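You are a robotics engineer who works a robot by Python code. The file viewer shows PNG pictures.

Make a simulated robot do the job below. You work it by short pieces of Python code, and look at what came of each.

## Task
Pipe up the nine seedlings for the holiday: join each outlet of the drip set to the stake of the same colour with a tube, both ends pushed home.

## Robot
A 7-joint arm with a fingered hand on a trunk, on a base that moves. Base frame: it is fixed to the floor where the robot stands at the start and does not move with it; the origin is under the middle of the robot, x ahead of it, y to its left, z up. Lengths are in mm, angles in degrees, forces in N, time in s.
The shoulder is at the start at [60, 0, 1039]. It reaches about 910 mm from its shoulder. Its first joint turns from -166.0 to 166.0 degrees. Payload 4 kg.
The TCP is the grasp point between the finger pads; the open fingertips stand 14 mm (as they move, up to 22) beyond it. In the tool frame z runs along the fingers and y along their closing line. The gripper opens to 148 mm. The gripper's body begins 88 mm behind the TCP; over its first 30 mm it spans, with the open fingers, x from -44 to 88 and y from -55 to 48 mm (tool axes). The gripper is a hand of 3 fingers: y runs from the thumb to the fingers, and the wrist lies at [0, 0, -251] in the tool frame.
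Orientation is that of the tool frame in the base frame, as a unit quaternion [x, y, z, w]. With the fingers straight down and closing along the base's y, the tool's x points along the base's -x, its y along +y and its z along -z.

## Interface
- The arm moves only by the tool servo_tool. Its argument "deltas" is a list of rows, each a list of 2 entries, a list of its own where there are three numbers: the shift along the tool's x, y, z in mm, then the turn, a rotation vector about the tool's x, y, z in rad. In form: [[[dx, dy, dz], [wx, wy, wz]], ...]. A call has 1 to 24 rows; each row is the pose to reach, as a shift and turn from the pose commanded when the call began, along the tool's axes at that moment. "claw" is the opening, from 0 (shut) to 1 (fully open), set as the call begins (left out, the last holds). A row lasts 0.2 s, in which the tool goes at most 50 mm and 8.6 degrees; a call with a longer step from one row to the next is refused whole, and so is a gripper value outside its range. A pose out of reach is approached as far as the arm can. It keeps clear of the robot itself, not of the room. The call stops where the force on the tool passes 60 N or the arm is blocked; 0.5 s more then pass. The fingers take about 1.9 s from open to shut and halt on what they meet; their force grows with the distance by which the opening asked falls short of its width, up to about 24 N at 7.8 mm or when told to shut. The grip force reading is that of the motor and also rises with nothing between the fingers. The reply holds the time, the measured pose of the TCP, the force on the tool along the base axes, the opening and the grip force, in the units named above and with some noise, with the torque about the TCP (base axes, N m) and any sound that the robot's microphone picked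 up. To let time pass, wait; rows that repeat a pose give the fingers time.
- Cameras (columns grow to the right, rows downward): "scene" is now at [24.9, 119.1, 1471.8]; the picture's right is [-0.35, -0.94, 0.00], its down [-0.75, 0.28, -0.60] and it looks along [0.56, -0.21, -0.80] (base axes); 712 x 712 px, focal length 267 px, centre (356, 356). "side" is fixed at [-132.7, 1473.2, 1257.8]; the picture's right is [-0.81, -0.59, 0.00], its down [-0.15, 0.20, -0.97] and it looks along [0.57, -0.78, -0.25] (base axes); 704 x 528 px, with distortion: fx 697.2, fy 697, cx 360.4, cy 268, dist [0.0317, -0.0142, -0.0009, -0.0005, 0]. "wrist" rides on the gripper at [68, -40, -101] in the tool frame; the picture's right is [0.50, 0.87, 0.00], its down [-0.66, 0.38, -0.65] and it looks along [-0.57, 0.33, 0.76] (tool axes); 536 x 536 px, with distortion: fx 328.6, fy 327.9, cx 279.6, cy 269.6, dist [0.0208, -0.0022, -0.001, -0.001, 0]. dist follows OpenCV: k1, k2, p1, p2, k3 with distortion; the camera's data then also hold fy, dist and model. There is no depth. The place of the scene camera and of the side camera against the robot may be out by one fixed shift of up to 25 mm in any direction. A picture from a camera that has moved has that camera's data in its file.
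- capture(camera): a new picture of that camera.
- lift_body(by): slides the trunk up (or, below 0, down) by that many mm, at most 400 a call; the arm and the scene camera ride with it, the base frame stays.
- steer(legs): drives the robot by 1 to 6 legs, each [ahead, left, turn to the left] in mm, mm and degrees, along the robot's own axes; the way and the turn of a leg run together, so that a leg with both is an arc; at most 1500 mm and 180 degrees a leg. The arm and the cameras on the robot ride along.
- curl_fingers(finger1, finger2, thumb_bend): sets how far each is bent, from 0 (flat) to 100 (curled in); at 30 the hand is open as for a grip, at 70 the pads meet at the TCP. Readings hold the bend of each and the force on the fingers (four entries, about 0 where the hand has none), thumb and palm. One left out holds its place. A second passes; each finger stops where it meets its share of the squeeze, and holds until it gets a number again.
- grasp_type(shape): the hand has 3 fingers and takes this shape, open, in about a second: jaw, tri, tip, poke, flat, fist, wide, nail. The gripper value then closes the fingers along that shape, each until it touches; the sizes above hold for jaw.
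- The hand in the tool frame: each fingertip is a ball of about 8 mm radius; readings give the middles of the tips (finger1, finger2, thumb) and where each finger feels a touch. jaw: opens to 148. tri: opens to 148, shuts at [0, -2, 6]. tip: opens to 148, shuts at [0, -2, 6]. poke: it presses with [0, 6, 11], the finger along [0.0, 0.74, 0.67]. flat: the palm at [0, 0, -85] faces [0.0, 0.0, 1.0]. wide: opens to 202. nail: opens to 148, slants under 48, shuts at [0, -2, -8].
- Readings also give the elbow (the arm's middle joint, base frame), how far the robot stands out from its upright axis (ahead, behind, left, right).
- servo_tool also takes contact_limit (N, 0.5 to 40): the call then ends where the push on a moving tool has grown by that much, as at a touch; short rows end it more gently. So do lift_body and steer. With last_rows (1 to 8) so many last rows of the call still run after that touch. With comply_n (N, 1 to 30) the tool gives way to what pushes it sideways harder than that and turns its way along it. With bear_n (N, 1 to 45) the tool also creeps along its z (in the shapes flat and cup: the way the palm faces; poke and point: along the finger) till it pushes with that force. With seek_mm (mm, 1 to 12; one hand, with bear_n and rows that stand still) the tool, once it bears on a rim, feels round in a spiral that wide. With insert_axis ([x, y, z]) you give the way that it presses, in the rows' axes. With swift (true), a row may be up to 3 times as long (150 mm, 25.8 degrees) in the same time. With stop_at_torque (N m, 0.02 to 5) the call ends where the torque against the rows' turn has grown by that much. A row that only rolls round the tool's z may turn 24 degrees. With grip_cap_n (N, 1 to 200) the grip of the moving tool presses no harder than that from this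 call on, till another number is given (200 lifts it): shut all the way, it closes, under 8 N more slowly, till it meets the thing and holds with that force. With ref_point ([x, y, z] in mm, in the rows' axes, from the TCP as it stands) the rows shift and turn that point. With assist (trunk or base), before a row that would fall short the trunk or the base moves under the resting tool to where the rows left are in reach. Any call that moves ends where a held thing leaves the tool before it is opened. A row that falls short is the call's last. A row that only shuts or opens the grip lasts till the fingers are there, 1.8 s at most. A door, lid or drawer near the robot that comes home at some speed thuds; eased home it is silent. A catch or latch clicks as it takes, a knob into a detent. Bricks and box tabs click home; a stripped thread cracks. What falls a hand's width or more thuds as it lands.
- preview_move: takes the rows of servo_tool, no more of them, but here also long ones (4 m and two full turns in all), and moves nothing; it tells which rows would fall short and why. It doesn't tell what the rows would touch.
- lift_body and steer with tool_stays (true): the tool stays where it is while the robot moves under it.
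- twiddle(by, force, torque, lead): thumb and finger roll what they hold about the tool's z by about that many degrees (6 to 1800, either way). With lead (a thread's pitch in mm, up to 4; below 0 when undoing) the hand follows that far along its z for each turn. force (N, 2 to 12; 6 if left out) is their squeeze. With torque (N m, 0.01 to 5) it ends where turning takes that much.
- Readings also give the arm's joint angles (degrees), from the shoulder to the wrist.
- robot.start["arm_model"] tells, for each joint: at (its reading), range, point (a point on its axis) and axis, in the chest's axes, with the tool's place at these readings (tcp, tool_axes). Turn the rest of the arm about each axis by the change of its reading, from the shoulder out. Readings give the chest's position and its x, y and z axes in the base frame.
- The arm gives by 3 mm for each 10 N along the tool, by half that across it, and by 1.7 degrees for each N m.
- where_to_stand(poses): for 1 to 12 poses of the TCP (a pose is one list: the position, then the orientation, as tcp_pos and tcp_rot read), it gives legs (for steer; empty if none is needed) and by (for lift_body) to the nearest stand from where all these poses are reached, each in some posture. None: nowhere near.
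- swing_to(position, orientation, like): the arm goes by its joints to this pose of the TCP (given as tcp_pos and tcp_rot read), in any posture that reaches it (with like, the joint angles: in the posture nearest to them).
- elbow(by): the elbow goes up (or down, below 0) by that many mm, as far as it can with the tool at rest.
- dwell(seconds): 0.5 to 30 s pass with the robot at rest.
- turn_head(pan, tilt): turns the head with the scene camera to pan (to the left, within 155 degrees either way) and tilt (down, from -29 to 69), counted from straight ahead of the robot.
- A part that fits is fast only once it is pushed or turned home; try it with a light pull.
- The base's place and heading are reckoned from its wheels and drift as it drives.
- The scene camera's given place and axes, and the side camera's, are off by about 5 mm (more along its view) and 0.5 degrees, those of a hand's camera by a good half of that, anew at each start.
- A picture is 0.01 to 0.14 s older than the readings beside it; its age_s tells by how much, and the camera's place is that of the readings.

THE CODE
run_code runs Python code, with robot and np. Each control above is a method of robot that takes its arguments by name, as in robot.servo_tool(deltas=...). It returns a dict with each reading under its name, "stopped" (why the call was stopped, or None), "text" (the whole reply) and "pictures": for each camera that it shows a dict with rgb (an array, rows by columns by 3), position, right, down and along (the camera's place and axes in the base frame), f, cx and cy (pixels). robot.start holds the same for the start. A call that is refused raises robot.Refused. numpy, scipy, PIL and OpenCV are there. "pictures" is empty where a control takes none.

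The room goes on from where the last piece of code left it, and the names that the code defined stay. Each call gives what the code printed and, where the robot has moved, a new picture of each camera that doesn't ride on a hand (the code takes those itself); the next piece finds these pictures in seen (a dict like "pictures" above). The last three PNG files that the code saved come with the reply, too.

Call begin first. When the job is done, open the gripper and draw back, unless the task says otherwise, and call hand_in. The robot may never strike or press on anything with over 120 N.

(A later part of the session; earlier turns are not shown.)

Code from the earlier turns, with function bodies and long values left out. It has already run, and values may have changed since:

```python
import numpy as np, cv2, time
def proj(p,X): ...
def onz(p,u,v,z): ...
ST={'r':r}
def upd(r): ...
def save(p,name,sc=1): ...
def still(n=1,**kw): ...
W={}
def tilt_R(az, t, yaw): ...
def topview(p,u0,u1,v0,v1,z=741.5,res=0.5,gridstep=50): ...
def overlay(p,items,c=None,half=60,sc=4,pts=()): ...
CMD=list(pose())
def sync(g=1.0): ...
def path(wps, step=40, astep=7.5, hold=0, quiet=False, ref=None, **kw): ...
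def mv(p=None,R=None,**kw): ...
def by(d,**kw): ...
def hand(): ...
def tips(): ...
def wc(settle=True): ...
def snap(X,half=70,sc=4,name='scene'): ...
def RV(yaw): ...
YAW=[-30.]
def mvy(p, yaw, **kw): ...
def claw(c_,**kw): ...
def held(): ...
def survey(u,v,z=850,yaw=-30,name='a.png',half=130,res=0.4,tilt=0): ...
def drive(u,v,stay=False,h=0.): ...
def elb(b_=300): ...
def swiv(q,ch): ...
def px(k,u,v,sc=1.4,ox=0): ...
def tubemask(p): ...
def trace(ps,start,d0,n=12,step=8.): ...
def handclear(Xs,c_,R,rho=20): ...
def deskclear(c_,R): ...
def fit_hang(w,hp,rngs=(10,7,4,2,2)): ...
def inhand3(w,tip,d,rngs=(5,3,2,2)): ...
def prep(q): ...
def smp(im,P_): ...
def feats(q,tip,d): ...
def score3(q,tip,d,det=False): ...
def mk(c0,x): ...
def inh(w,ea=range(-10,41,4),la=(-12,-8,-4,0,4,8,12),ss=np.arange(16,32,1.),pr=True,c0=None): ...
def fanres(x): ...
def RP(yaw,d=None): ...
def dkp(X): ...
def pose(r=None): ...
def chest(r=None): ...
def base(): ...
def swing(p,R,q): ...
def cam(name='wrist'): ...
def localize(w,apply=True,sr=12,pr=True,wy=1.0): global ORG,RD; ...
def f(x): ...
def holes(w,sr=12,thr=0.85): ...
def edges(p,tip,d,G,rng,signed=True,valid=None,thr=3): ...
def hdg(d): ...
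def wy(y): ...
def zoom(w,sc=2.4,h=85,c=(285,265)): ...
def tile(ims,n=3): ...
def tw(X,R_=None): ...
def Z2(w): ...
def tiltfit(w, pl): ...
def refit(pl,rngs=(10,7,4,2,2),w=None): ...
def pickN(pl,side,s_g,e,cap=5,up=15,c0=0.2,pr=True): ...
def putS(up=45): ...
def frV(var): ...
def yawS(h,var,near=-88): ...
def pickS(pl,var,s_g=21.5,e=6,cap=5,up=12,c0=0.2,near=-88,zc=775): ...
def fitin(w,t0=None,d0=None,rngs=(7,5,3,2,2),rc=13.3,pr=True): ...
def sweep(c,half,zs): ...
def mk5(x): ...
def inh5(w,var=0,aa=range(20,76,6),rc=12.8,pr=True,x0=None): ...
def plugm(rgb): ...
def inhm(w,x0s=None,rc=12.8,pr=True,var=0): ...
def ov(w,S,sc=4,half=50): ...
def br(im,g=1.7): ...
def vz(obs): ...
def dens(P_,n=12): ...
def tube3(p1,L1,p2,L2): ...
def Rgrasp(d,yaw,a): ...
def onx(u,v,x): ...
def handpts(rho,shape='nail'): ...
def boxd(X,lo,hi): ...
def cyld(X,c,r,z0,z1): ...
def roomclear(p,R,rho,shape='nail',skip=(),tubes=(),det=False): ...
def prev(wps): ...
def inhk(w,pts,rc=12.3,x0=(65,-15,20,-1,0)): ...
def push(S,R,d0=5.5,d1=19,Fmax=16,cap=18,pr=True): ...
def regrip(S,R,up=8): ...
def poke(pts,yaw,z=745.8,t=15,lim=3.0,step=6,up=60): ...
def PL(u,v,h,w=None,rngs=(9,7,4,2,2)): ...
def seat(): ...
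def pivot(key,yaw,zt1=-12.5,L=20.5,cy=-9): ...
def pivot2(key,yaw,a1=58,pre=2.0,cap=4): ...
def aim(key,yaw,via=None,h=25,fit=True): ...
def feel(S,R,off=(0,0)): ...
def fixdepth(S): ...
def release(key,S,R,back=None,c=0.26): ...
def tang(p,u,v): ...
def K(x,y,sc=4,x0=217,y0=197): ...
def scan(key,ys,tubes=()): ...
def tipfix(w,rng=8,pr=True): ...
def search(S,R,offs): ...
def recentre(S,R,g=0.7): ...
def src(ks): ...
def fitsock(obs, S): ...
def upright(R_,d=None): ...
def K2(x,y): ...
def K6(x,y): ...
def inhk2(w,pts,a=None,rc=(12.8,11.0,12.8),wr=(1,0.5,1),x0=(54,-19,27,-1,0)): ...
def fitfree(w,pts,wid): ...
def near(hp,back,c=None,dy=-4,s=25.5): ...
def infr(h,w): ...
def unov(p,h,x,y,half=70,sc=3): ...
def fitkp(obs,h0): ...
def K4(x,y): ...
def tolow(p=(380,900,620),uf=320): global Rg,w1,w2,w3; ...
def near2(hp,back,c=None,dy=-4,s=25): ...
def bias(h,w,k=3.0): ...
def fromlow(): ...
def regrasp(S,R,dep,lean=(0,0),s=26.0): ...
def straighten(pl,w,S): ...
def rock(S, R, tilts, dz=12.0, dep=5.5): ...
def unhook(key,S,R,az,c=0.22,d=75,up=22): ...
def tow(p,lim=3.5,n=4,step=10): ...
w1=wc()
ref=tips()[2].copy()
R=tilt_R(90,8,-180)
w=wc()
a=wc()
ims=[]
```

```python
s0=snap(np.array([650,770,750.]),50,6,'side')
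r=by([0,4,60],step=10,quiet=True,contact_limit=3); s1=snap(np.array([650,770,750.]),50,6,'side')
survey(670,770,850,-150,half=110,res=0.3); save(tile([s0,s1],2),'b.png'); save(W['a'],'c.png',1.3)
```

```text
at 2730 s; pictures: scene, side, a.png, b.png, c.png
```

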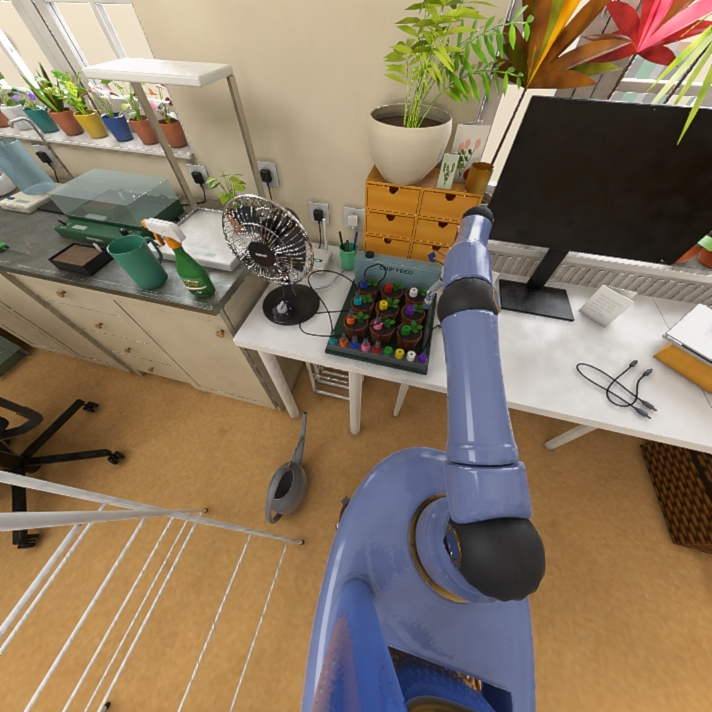

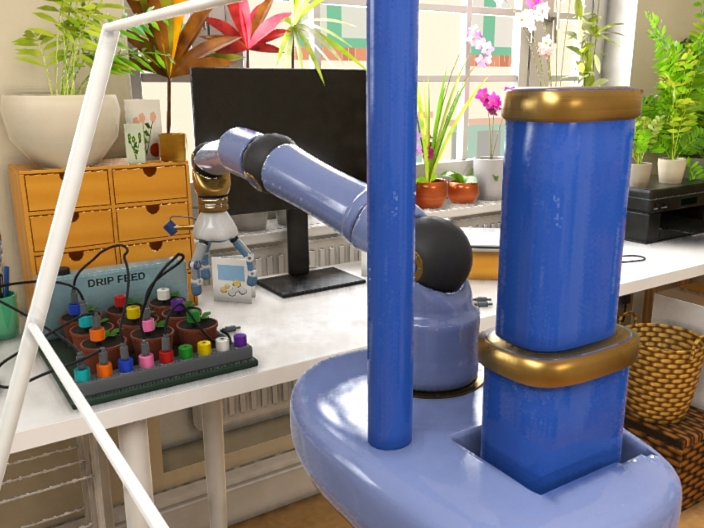

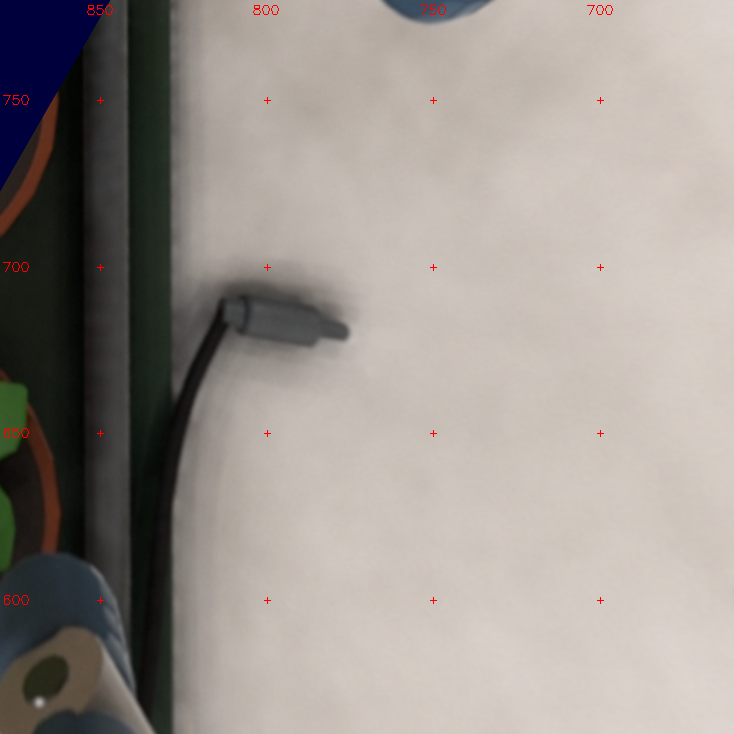

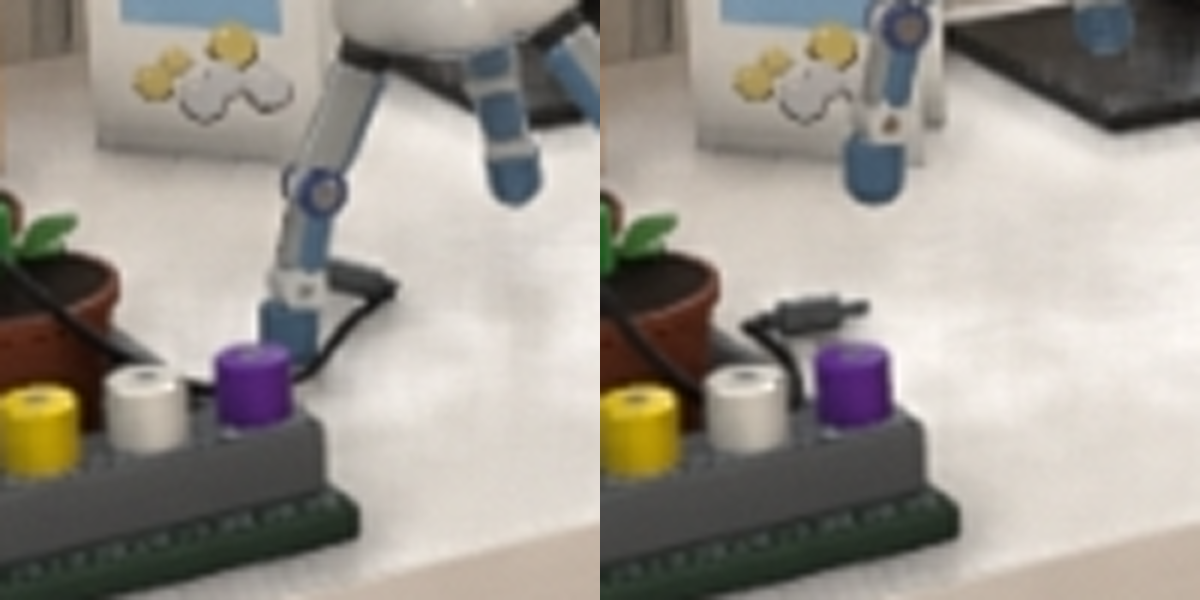

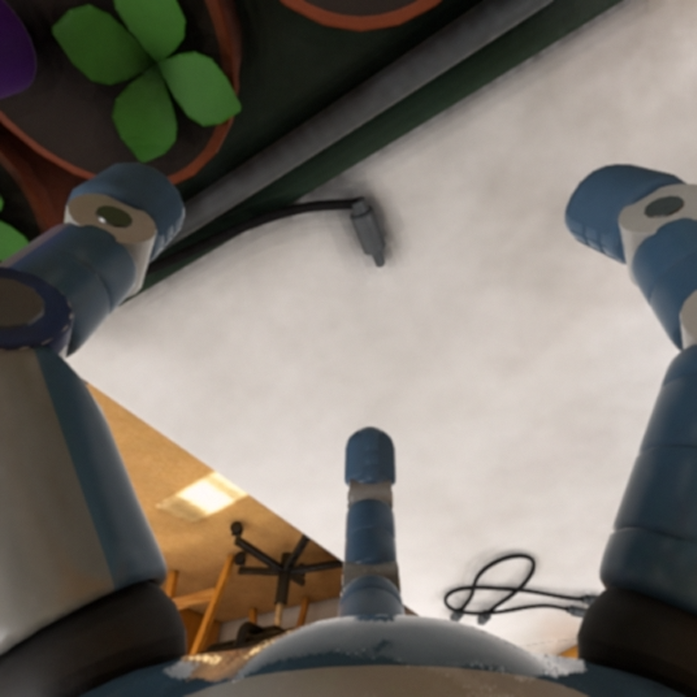

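```python
X=np.array([685,803,743.])
def zc(w,X,h=60,sc=5):
    u,v=proj(w,X); u=int(np.clip(u,h,536-h)); v=int(np.clip(v,h,536-h)); return zoom(w,sc,h,(u,v))
r=mvy([675,775,800],-150,step=20,quiet=True); wa=wc()
r=mvy([665,765,810],-60,step=20,quiet=True); 
r=mvy([670,765,800],10,step=20,quiet=True); wb=wc()
save(br(tile([zc(wa,X),zc(wb,X)],2),1.5),'a.png'); save(tile([wa['rgb'],wb['rgb']],2),'b.png')
```

```text
at 2737 s; pictures: scene, side, a.png, b.png
```

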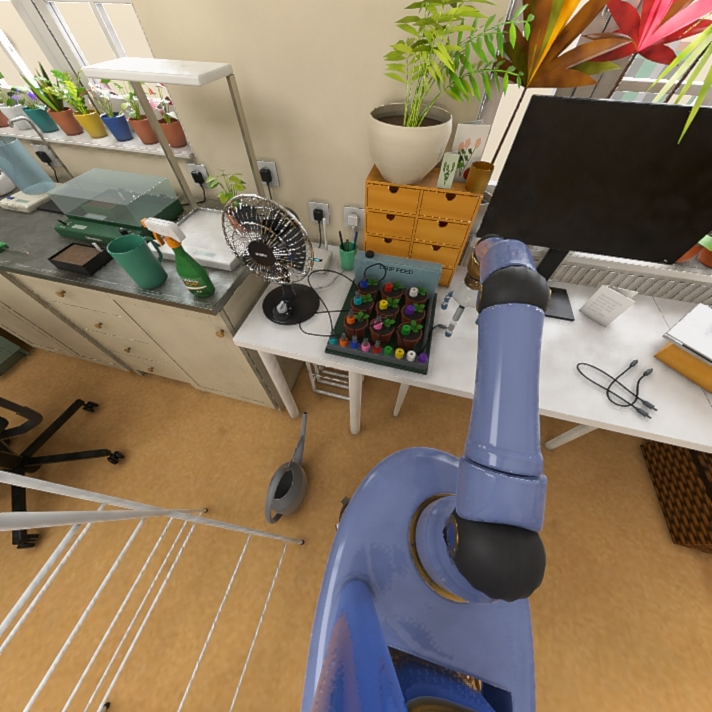

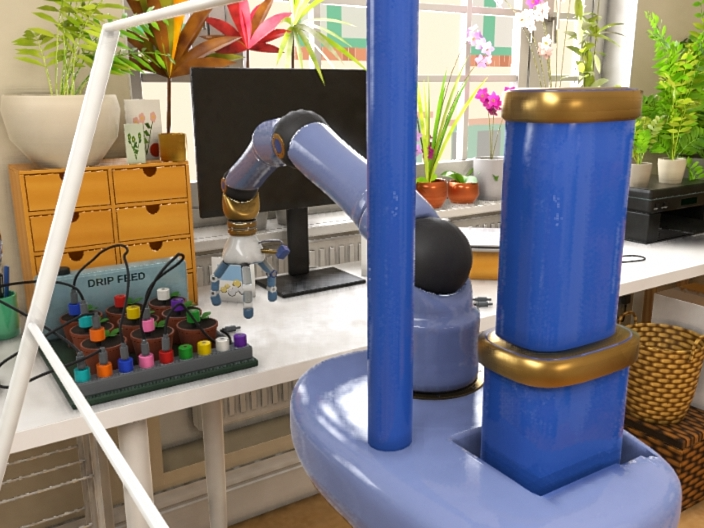

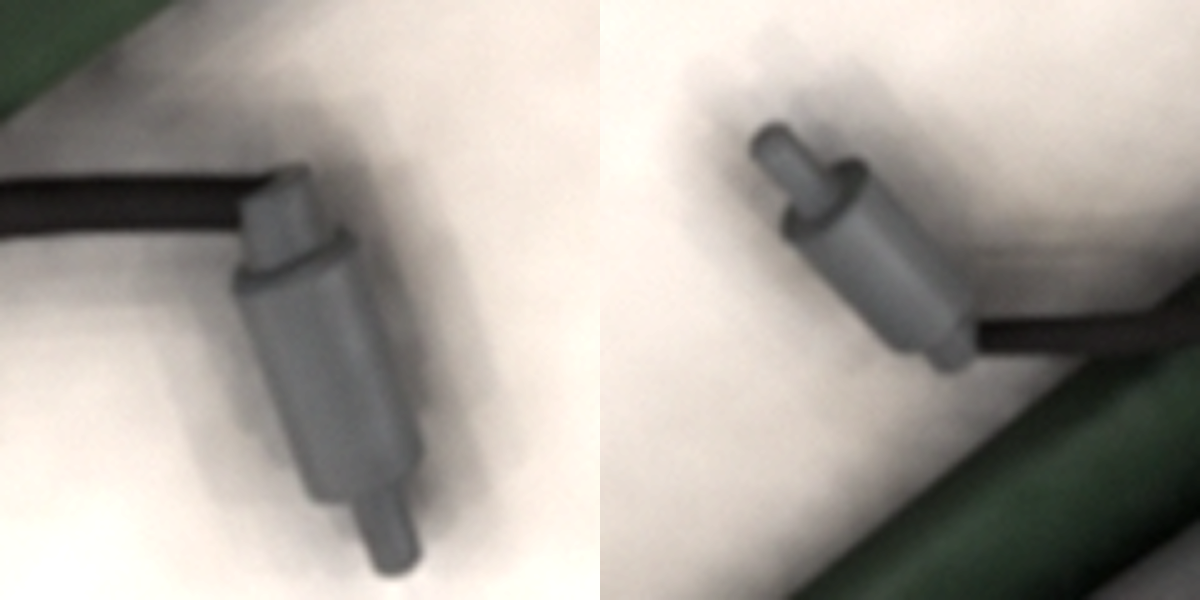

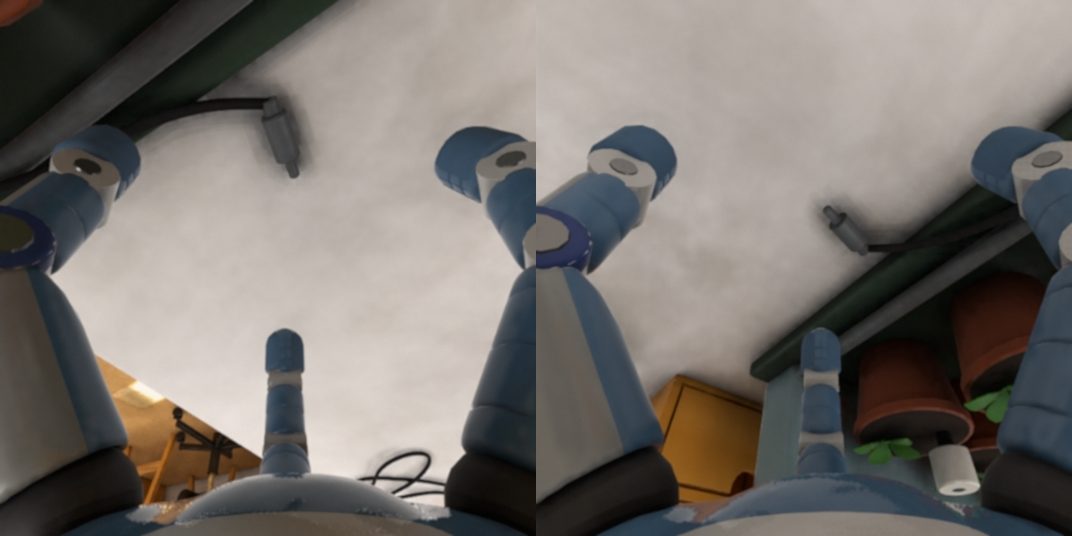

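```python
mvy([650,740,815],-60,step=20,quiet=True)
print(poke([(658,788),(670,786),(684,782)],-150,z=745.5,step=3))
survey(680,790,830,-150,half=80,res=0.25)
```

```text
None
at 2753 s; pictures: scene, side, a.png
```

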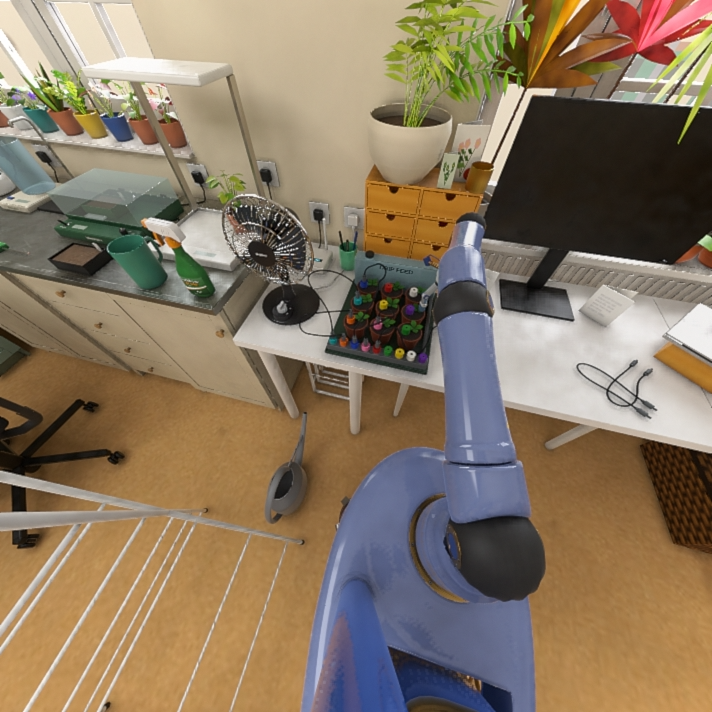

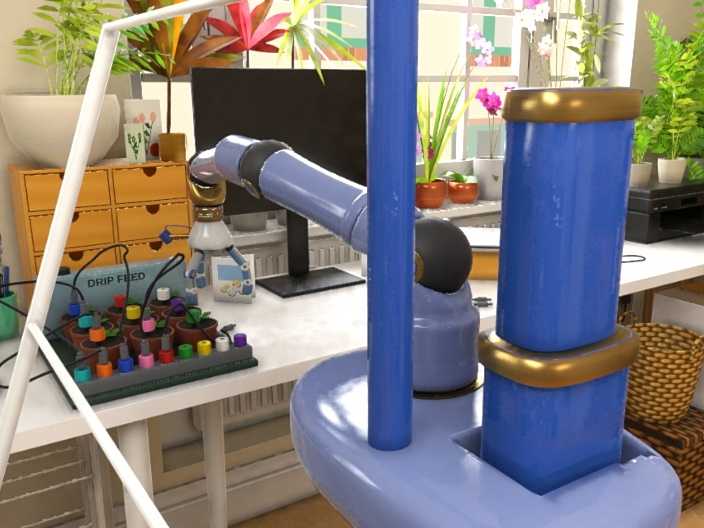

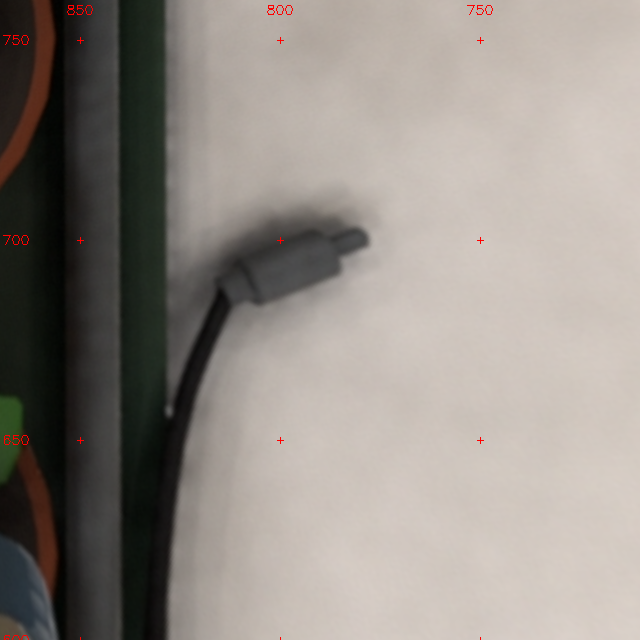

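```python
print(poke([(678,782),(686,785),(692.5,787.5)],-150,z=745.5,step=3))
survey(690,790,830,-150,half=80,res=0.25)
```

```text
None
at 2764 s; pictures: scene, side, a.png
```

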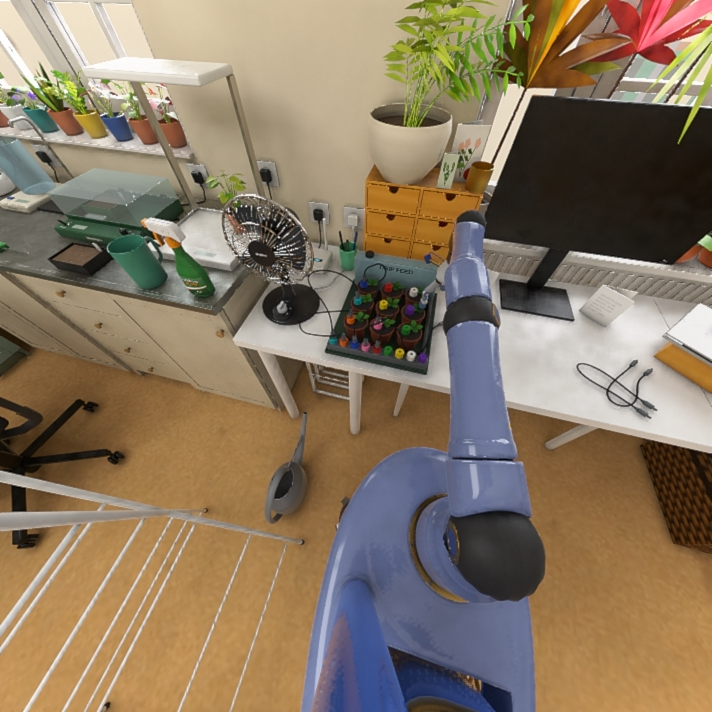

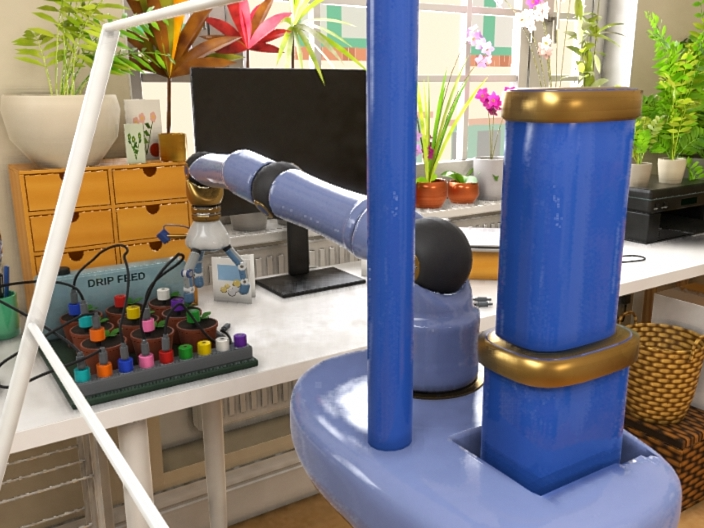

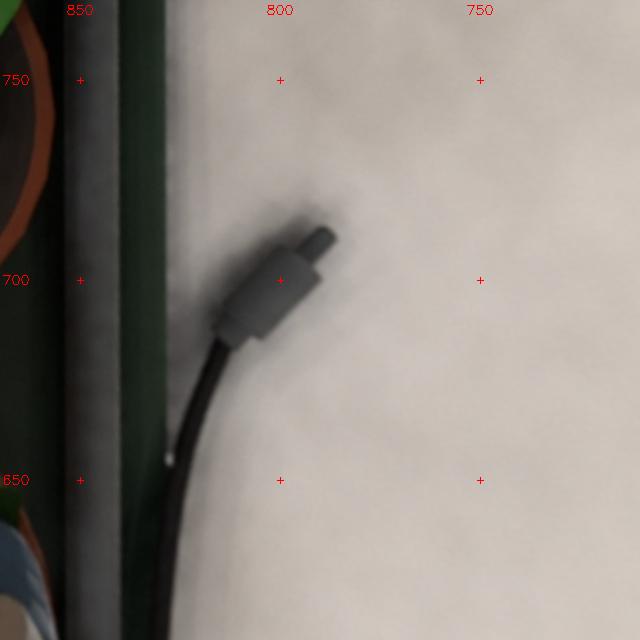

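```python
pl=PL(712,787,-45)
mvy([690,770,830],-200,step=20,quiet=True)
ok=pickS(pl,0,s_g=23.8,c0=0.18,near=-200,zc=778); print(ok)
if ok: save(seat(),'a.png')
```

```text
plug [712.33 787.7  742.4 ] -44.8 (0.15, [91])
refit [ 2.56 -0.93  0.  ] -44.5 (0.17, [108])
t 2773.1 pos [697.2  800.67 743.41] F [-0.09 -0.04  0.5 ] w 26.6 gf 0.1 q [-25, 75, -50, 53, 48, 65, 120] stop stopped in row 4: the force on the tool changed by as much as was asked; the commanded pose now lies on the row's line, as far along as the tool got 
touch too high 751.3654658500757
  tips [[18.4, 9.8, -7.3], [-17.9, 10.9, -8.1], [0.0, -21.3, -7.7]] ff [0.0, 0.1, 0.0, 0.0, 1.0, 0.0] gf 0.1 touch [None, None, [-2.5, -38.0, -5.2]] F [-0.09 -0.04  0.5 ]
None
at 2774 s; pictures: scene, side, p.png
```

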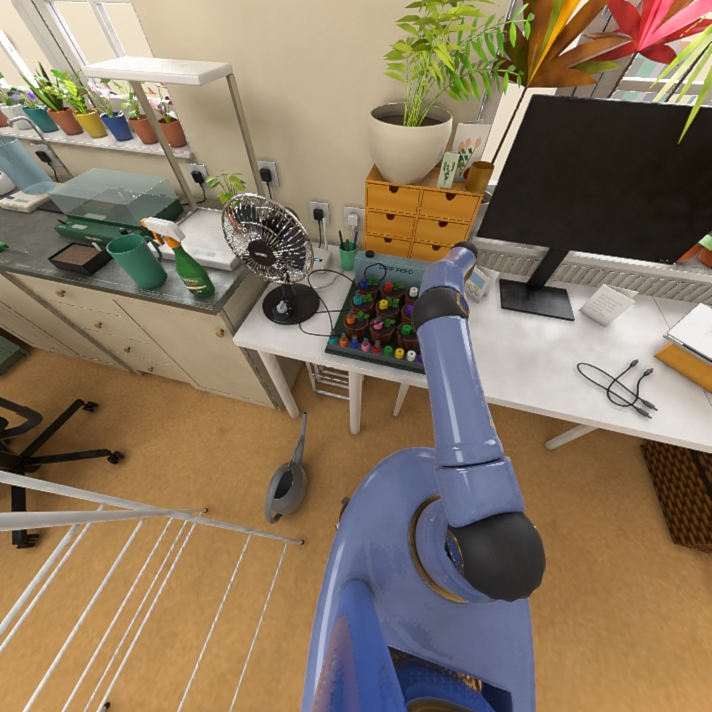

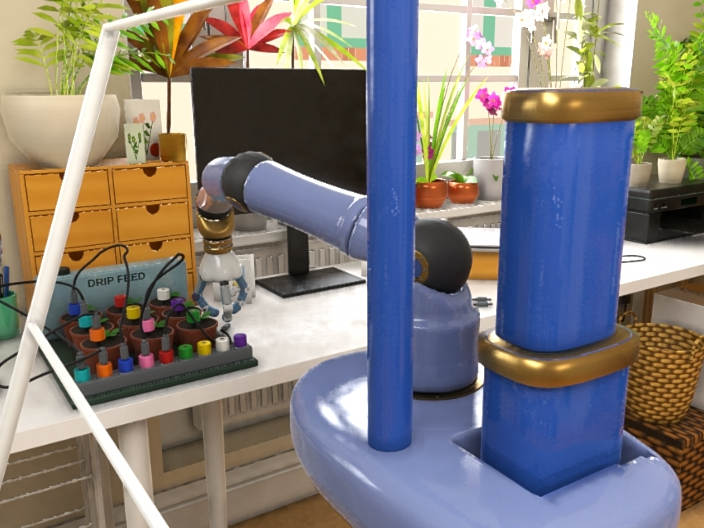

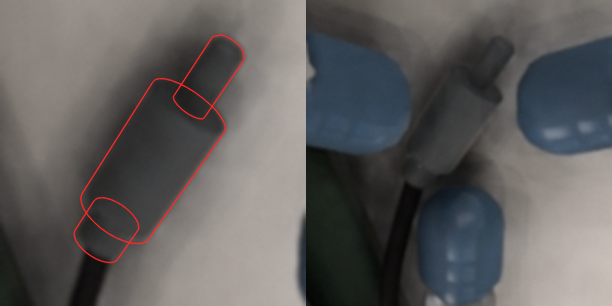

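```python
by([0,-15,30],quiet=True)
print(poke([(727,800),(721,795),(716,791)],-150,z=745.5,step=3))
survey(690,790,830,-150,half=80,res=0.25); pl=PL(707,781,-58)
```

```text
OFF [-32.72  18.68  -4.39] 37.57257314374931 head pan, tilt: [14.9, 55.1]
t 2779.1 pos [722.74 769.38 801.11] F [-0.54 -0.54 -0.6 ] w 103.5 gf 0.2 q [-4, 83, -42, 11, 41, 88, 94] stop off 
['out of reach, approached as far as the arm can: row 7 (row 7: the arm is stretched; short by 10.0 mm and 8.0 degrees)']
OFF [-28.81  12.5   11.62] 33.598497772203345 head pan, tilt: [14.9, 55.1]
t 2780.0 pos [726.65 763.2  799.21] F [0.5  0.63 0.3 ] w 103.5 gf 0.1 q [-4, 84, -42, 8, 40, 89, 90] stop off 
['out of reach, approached as far as the arm can: row 2 (row 2: the arm is stretched; short by 9.0 mm and 7.0 degrees)']
OFF [-24.12   9.44  25.52] 26.086073373196918 head pan, tilt: [14.9, 55.1]
t 2781.3 pos [731.34 760.14 793.11] F [ 0.11 -0.28  0.3 ] w 103.5 gf 0.1 q [-6, 82, -37, 15, 32, 84, 82] stop off 
['out of reach, approached as far as the arm can: row 6 (row 6: the arm is stretched; short by 4.0 mm and 2.0 degrees)']
OFF [ -3.37   1.12 -19.7 ] 8.434974349324367e-15 head pan, tilt: [14.9, 55.1]
t 2783.4 pos [727.98 761.26 833.41] F [ 0.37  1.23 -0.8 ] w 103.5 gf 0.2 q [-8, 80, -56, 16, 50, 88, 80] stop off 
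['out of reach, approached as far as the arm can: row 2 (row 2: the arm is stretched; short by 19.0 mm and 0.0 degrees)']
off
plug [712.59 788.09 742.4 ] -44.7 (0.13, [88])
at 2786 s; pictures: scene, side, a.png
```

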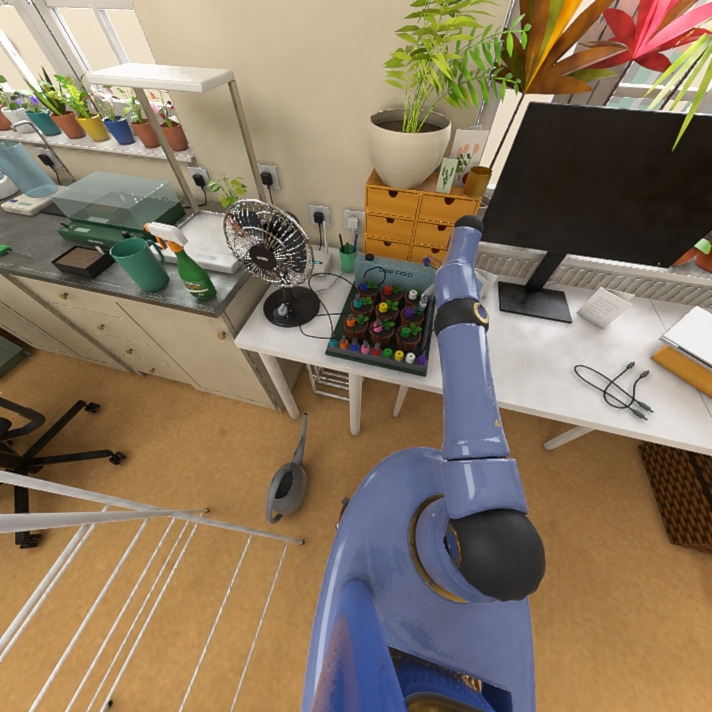

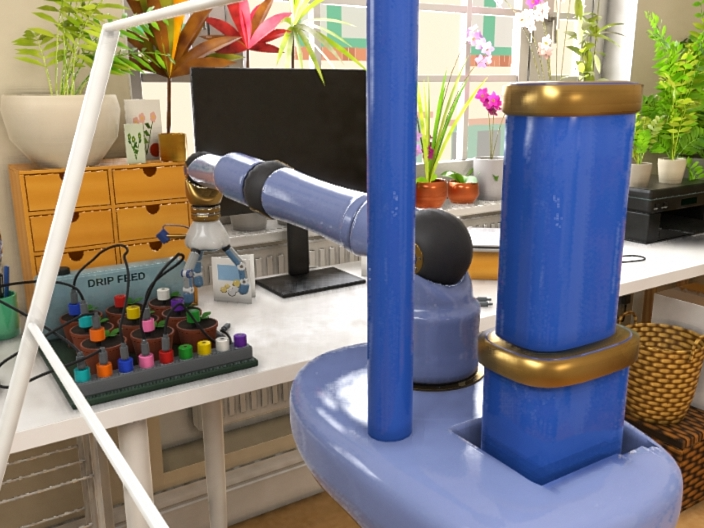

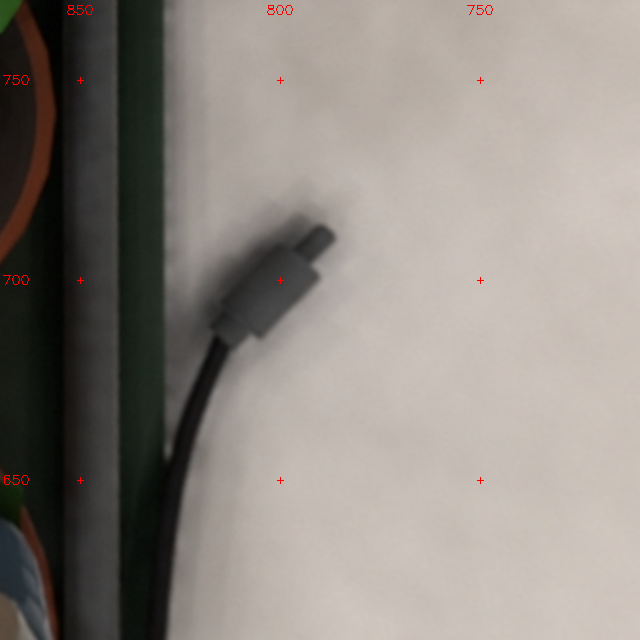

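```python
mvy([640,850,900],-180,step=25,quiet=True)
drive(100,760,stay=True); elb(100)
w=wc(); localize(w,sr=16); w=wc(); localize(w); print(ST['r'].get('chest_pos'))
survey(690,790,830,-150,half=80,res=0.25); pl=PL(712,787,-45)
```

```text
base (array([ 98.  , 757.94]), -0.21349435557439733) None
t 2792.7 pos [639.07 847.13 898.81] F [-0.96 -0.28  0.  ] w 116.6 gf 0.0 q [-17, 30, -9, 95, 6, 55, 96] stop None 
loc n 3 shift [ 0.68  0.07  0.35 -0.12] res 0.07
loc n 3 shift [ 0.08 -0.11  0.04 -0.01] res 0.06
None
plug [713.36 788.56 742.4 ] -44.9 (0.2, [86])
at 2796 s; pictures: scene, side, a.png
```

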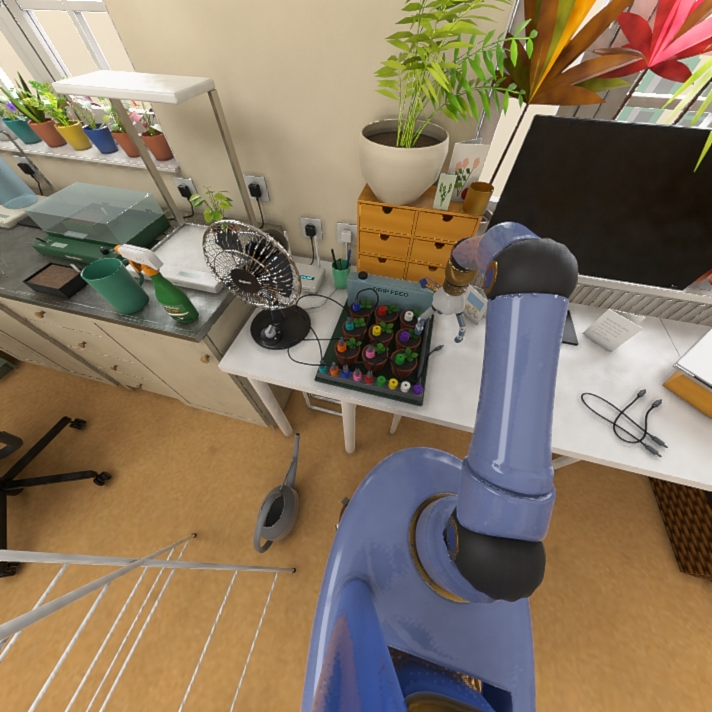

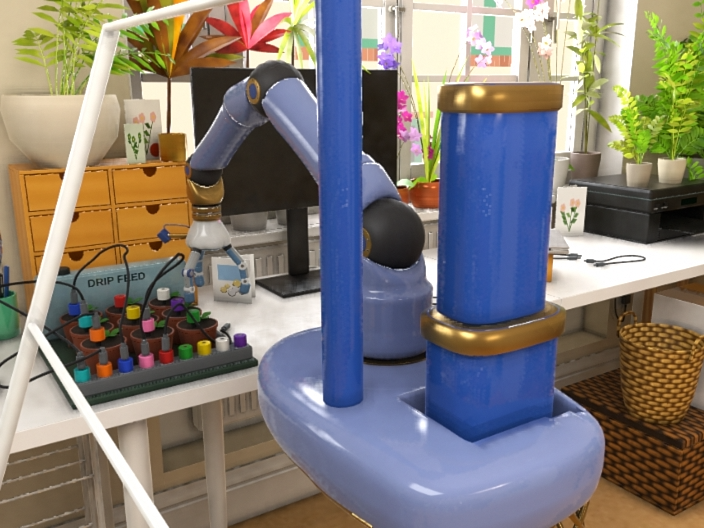

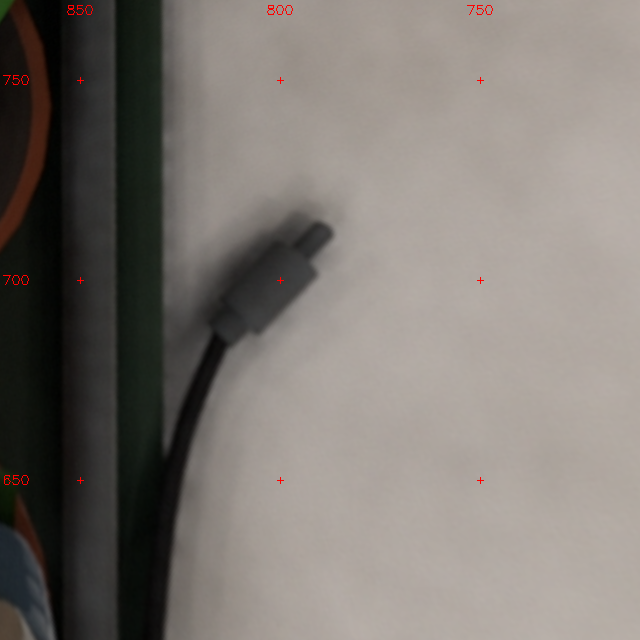

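```python
mvy([690,750,830],-200,step=25,quiet=True)
print(poke([(728,801),(722,796),(717,792)],-200,z=745.5,step=3))
survey(690,790,830,-190,half=80,res=0.25); pl=PL(707,781,-58)
```

```text
None
plug [710.73 785.32 742.4 ] -51.0 (0.13, [90])
at 2808 s; pictures: scene, side, a.png
```

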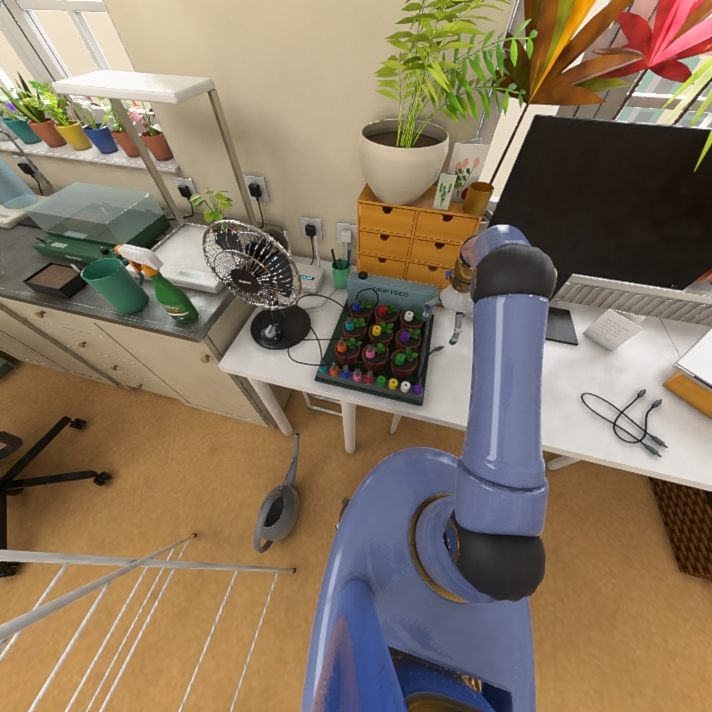

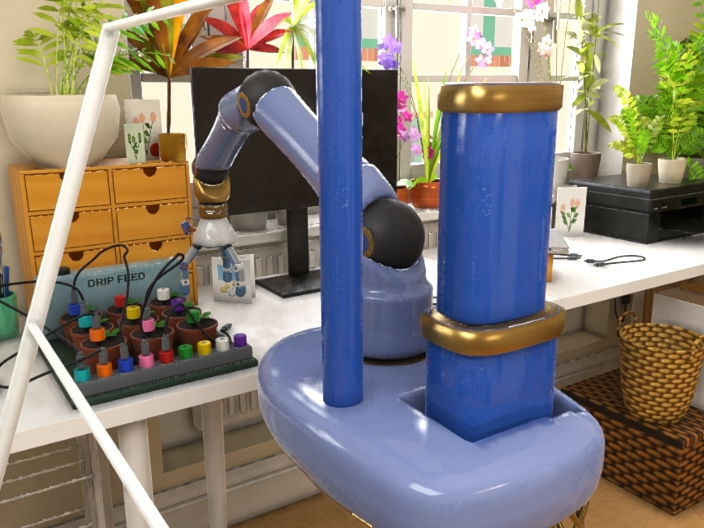

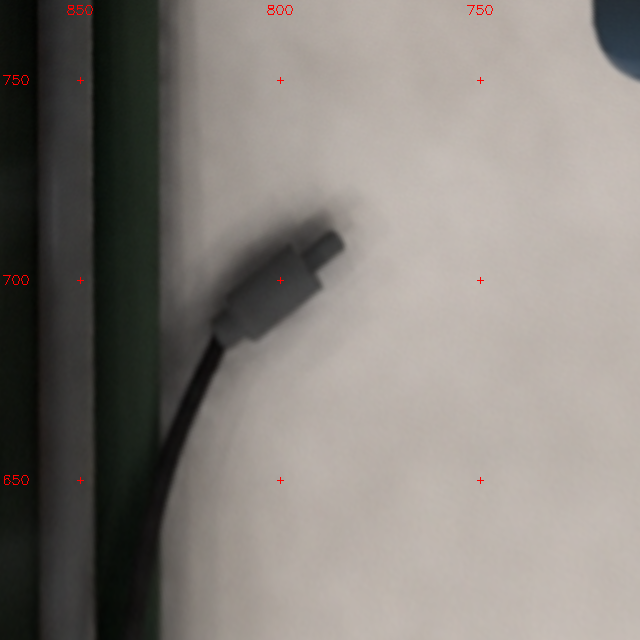

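```python
def pickS2(pl,s_g=23.8,e=6,cap=5,up=12,c0=0.2,near=-88,zc=775,dh=0,lat=4,zmax=748):
    ex,es=frV(0); ref=lat*es+[0,0,-8]
    h=hdg(pl[1])+dh; yaw=yawS(h,0,near); g=pl[0]-s_g*pl[1]
    if CMD[0][2]<zc-3: by([0,0,zc-CMD[0][2]],quiet=True)
    if ST['r']['shape']!='nail': upd(robot.grasp_type(shape='nail'))
    r=mvy(np.r_[g[:2],max(CMD[0][2],zc)],yaw,quiet=True,claw=0.3,grip_cap_n=200)
    if r['stopped']: return None
    mv(np.r_[g[:2],zc],quiet=True)
    p2,w=refit(pl); print('refit',p2[0]-pl[0],round(hdg(p2[1]),1),p2[3])
    ims=[overlay(w,[p2[:2]],half=51,sc=3)]
    if p2[3][0]>0.45 or p2[3][1][0]<45: save(tile(ims),'p.png'); print('bad fit'); return None
    h=hdg(p2[1])+dh; yaw=yawS(h,0,yaw); YAW[0]=yaw; R=tilt_R(h+180,e,yaw); g=p2[0]-s_g*p2[1]
    mv(np.r_[g[:2],764],R,ref=ref,quiet=True,claw=c0,step=10,hold=2)
    mv(np.r_[g[:2],756],R,ref=ref,quiet=True,step=5)
    r=path([(np.r_[g[:2],741],R)],ref=ref,step=1.0,contact_limit=2.0,quiet=True); z1=tw(ref)[2]
    ims.append(zoom(cam('wrist'),1.8)); print('z1',z1); hand()
    if z1>zmax: print('touch too high',z1); by([0,0,25],quiet=True); save(tile(ims),'p.png'); return None
    still(8,claw=0,grip_cap_n=cap,bear_n=2); sync(); ims.append(zoom(cam('wrist'),1.8))
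    by([0,0,up],step=4,quiet=True); ims.append(zoom(cam('wrist'),1.8)); hand()
    save(br(tile(ims,4),1.4),'p.png')
    return held()
ok=pickS2(pl,s_g=23.8,c0=0.18,near=-220,zc=778,dh=-8,lat=4.5); print(ok)
if ok: save(br(seat(),1.4),'a.png')
```

```text
refit [-0.41 -1.9   0.  ] -50.9 (0.2, [110])
t 2816.5 pos [693.62 798.85 743.62] F [ 0.88 -1.37 -0.1 ] w 26.6 gf 0.0 q [-23, 53, -24, 88, 21, 40, 142] stop stopped in row 8: the force on the tool changed by as much as was asked; the commanded pose now lies on the row's line, as far along as the tool got 
z1 751.567151229424
  tips [[18.5, 10.8, -8.2], [-18.5, 11.4, -8.1], [0.4, -21.5, -8.5]] ff [0.0, 0.0, 0.0, 0.0, 0.0, 0.0] gf 0.0 touch None F [ 0.88 -1.37 -0.1 ]
touch too high 751.567151229424
None
at 2817 s; pictures: scene, side, p.png
```

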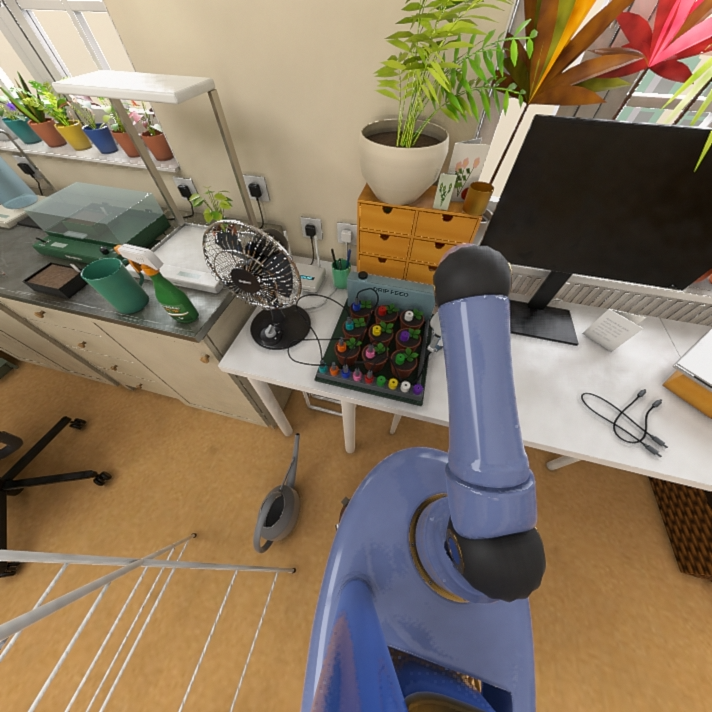

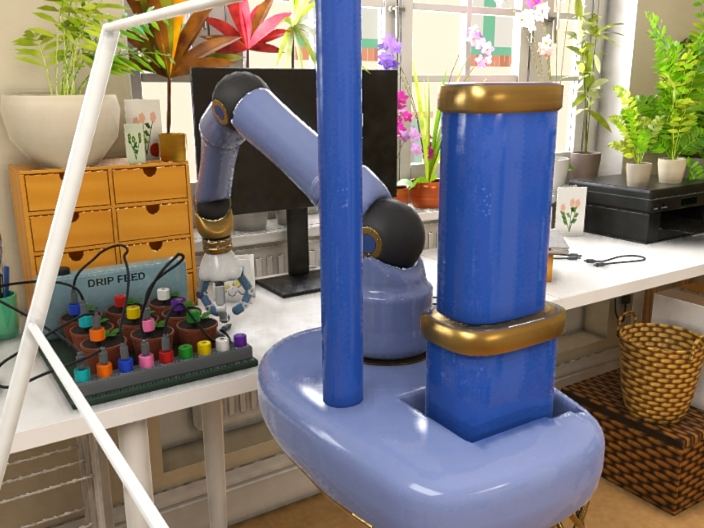

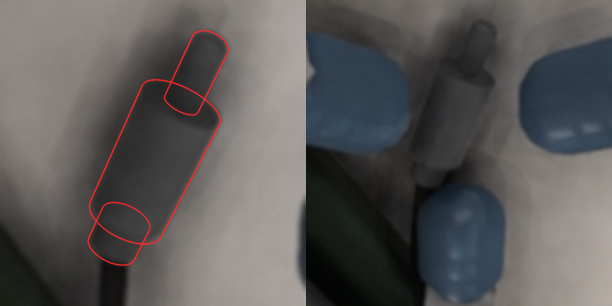

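```python
by([0,0,25],quiet=True)
upd(robot.grasp_type(shape='jaw')); claw(0.19,grip_cap_n=200); hand()
p2,w=refit(pl); print(p2[0],hdg(p2[1]),p2[3])
h=hdg(p2[1])-3; yaw=yawS(h,0,-230); YAW[0]=yaw; R=RV(yaw); g=p2[0]-21.5*p2[1]; ref=np.array([0,-4,6.])
mv(np.r_[g[:2],760],R,ref=ref,quiet=True,step=8,hold=1)
r=path([(np.r_[g[:2],741],R)],ref=ref,step=1.0,contact_limit=2.0,quiet=True); print(tw(ref)); hand()
save(br(zoom(cam('wrist'),3,100),1.5),'a.png')
```

```text
tips [[18.9, 10.7, 5.5], [-18.3, 10.7, 4.6], [0.1, -21.8, 6.2]] ff [0.0, 0.0, 0.0, 0.0, 0.0, 0.0] gf 0.1 touch None F [-0.08  0.19 -0.6 ]
[711.13 785.11 742.4 ] -51.12179406274341 (0.13, [94])
t 2828.7 pos [696.06 798.44 748.02] F [-0.44 -0.5   1.5 ] w 28.7 gf 0.0 q [-17, 54, -20, 84, 22, 46, 133] stop stopped in row 19: the force on the tool changed by as much as was asked; the commanded pose now lies on the row's line, as far along as the tool got 
[699.3  800.8  742.02]
  tips [[18.9, 10.7, 5.5], [-18.3, 10.7, 4.6], [0.1, -21.8, 6.2]] ff [0.7, 0.0, 0.1, 0.0, 1.0, 0.1] gf 0.0 touch [[16.9, 11.1, 15.5], None, [0.0, -23.2, 15.0]] F [-0.44 -0.5   1.5 ]
at 2829 s; pictures: scene, side, a.png
```

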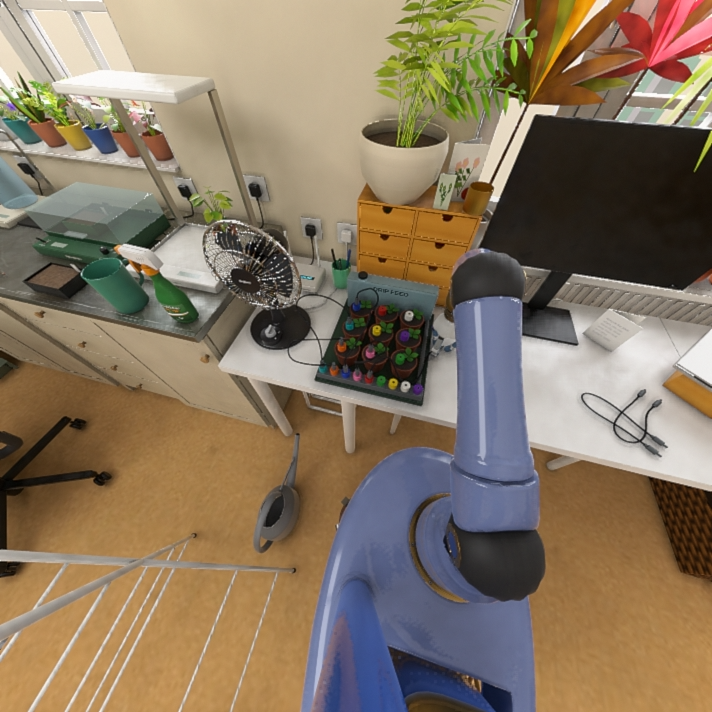

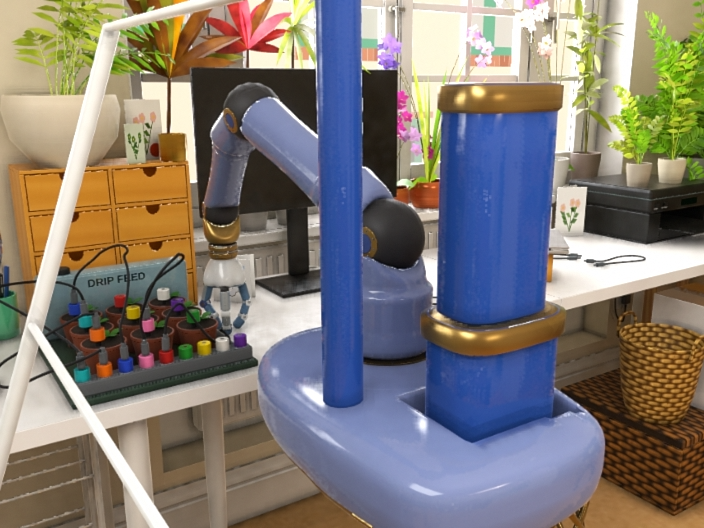

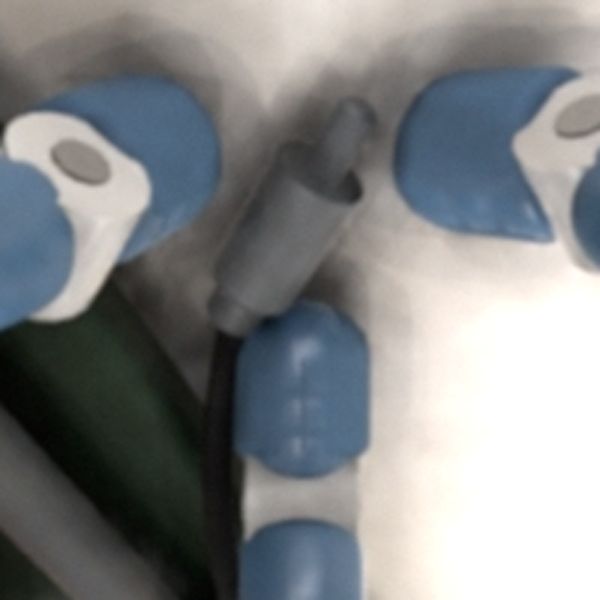

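```python
by([0,0,1.0],quiet=True)
still(8,claw=0,grip_cap_n=5); hand(); a=zoom(cam('wrist'),2,100)
by([0,-4,10],step=3,quiet=True); hand(); b=zoom(cam('wrist'),2,100)
save(br(tile([a,b],2),1.5),'a.png')
```

```text
tips [[13.1, 6.6, 5.5], [-11.7, 8.7, 4.6], [0.0, -15.3, 6.2]] ff [3.2, 2.0, 0.0, 0.0, 4.4, 0.0] gf 3.4 touch [[7.8, 3.5, 7.1], [-11.8, 1.5, 7.4], [-1.5, -8.9, 8.2]] F [ 0.61  0.36 -0.2 ]
  tips [[13.1, 6.6, 5.5], [-13.3, 7.7, 5.8], [0.0, -15.3, 6.2]] ff [2.9, 1.8, 0.0, 0.0, 4.1, 0.0] gf 3.8 touch [[8.4, 3.6, 7.7], [-12.7, 1.9, 8.2], [-0.7, -8.9, 9.1]] F [0.09 0.04 0.7 ]
at 2833 s; pictures: scene, side, a.png
```

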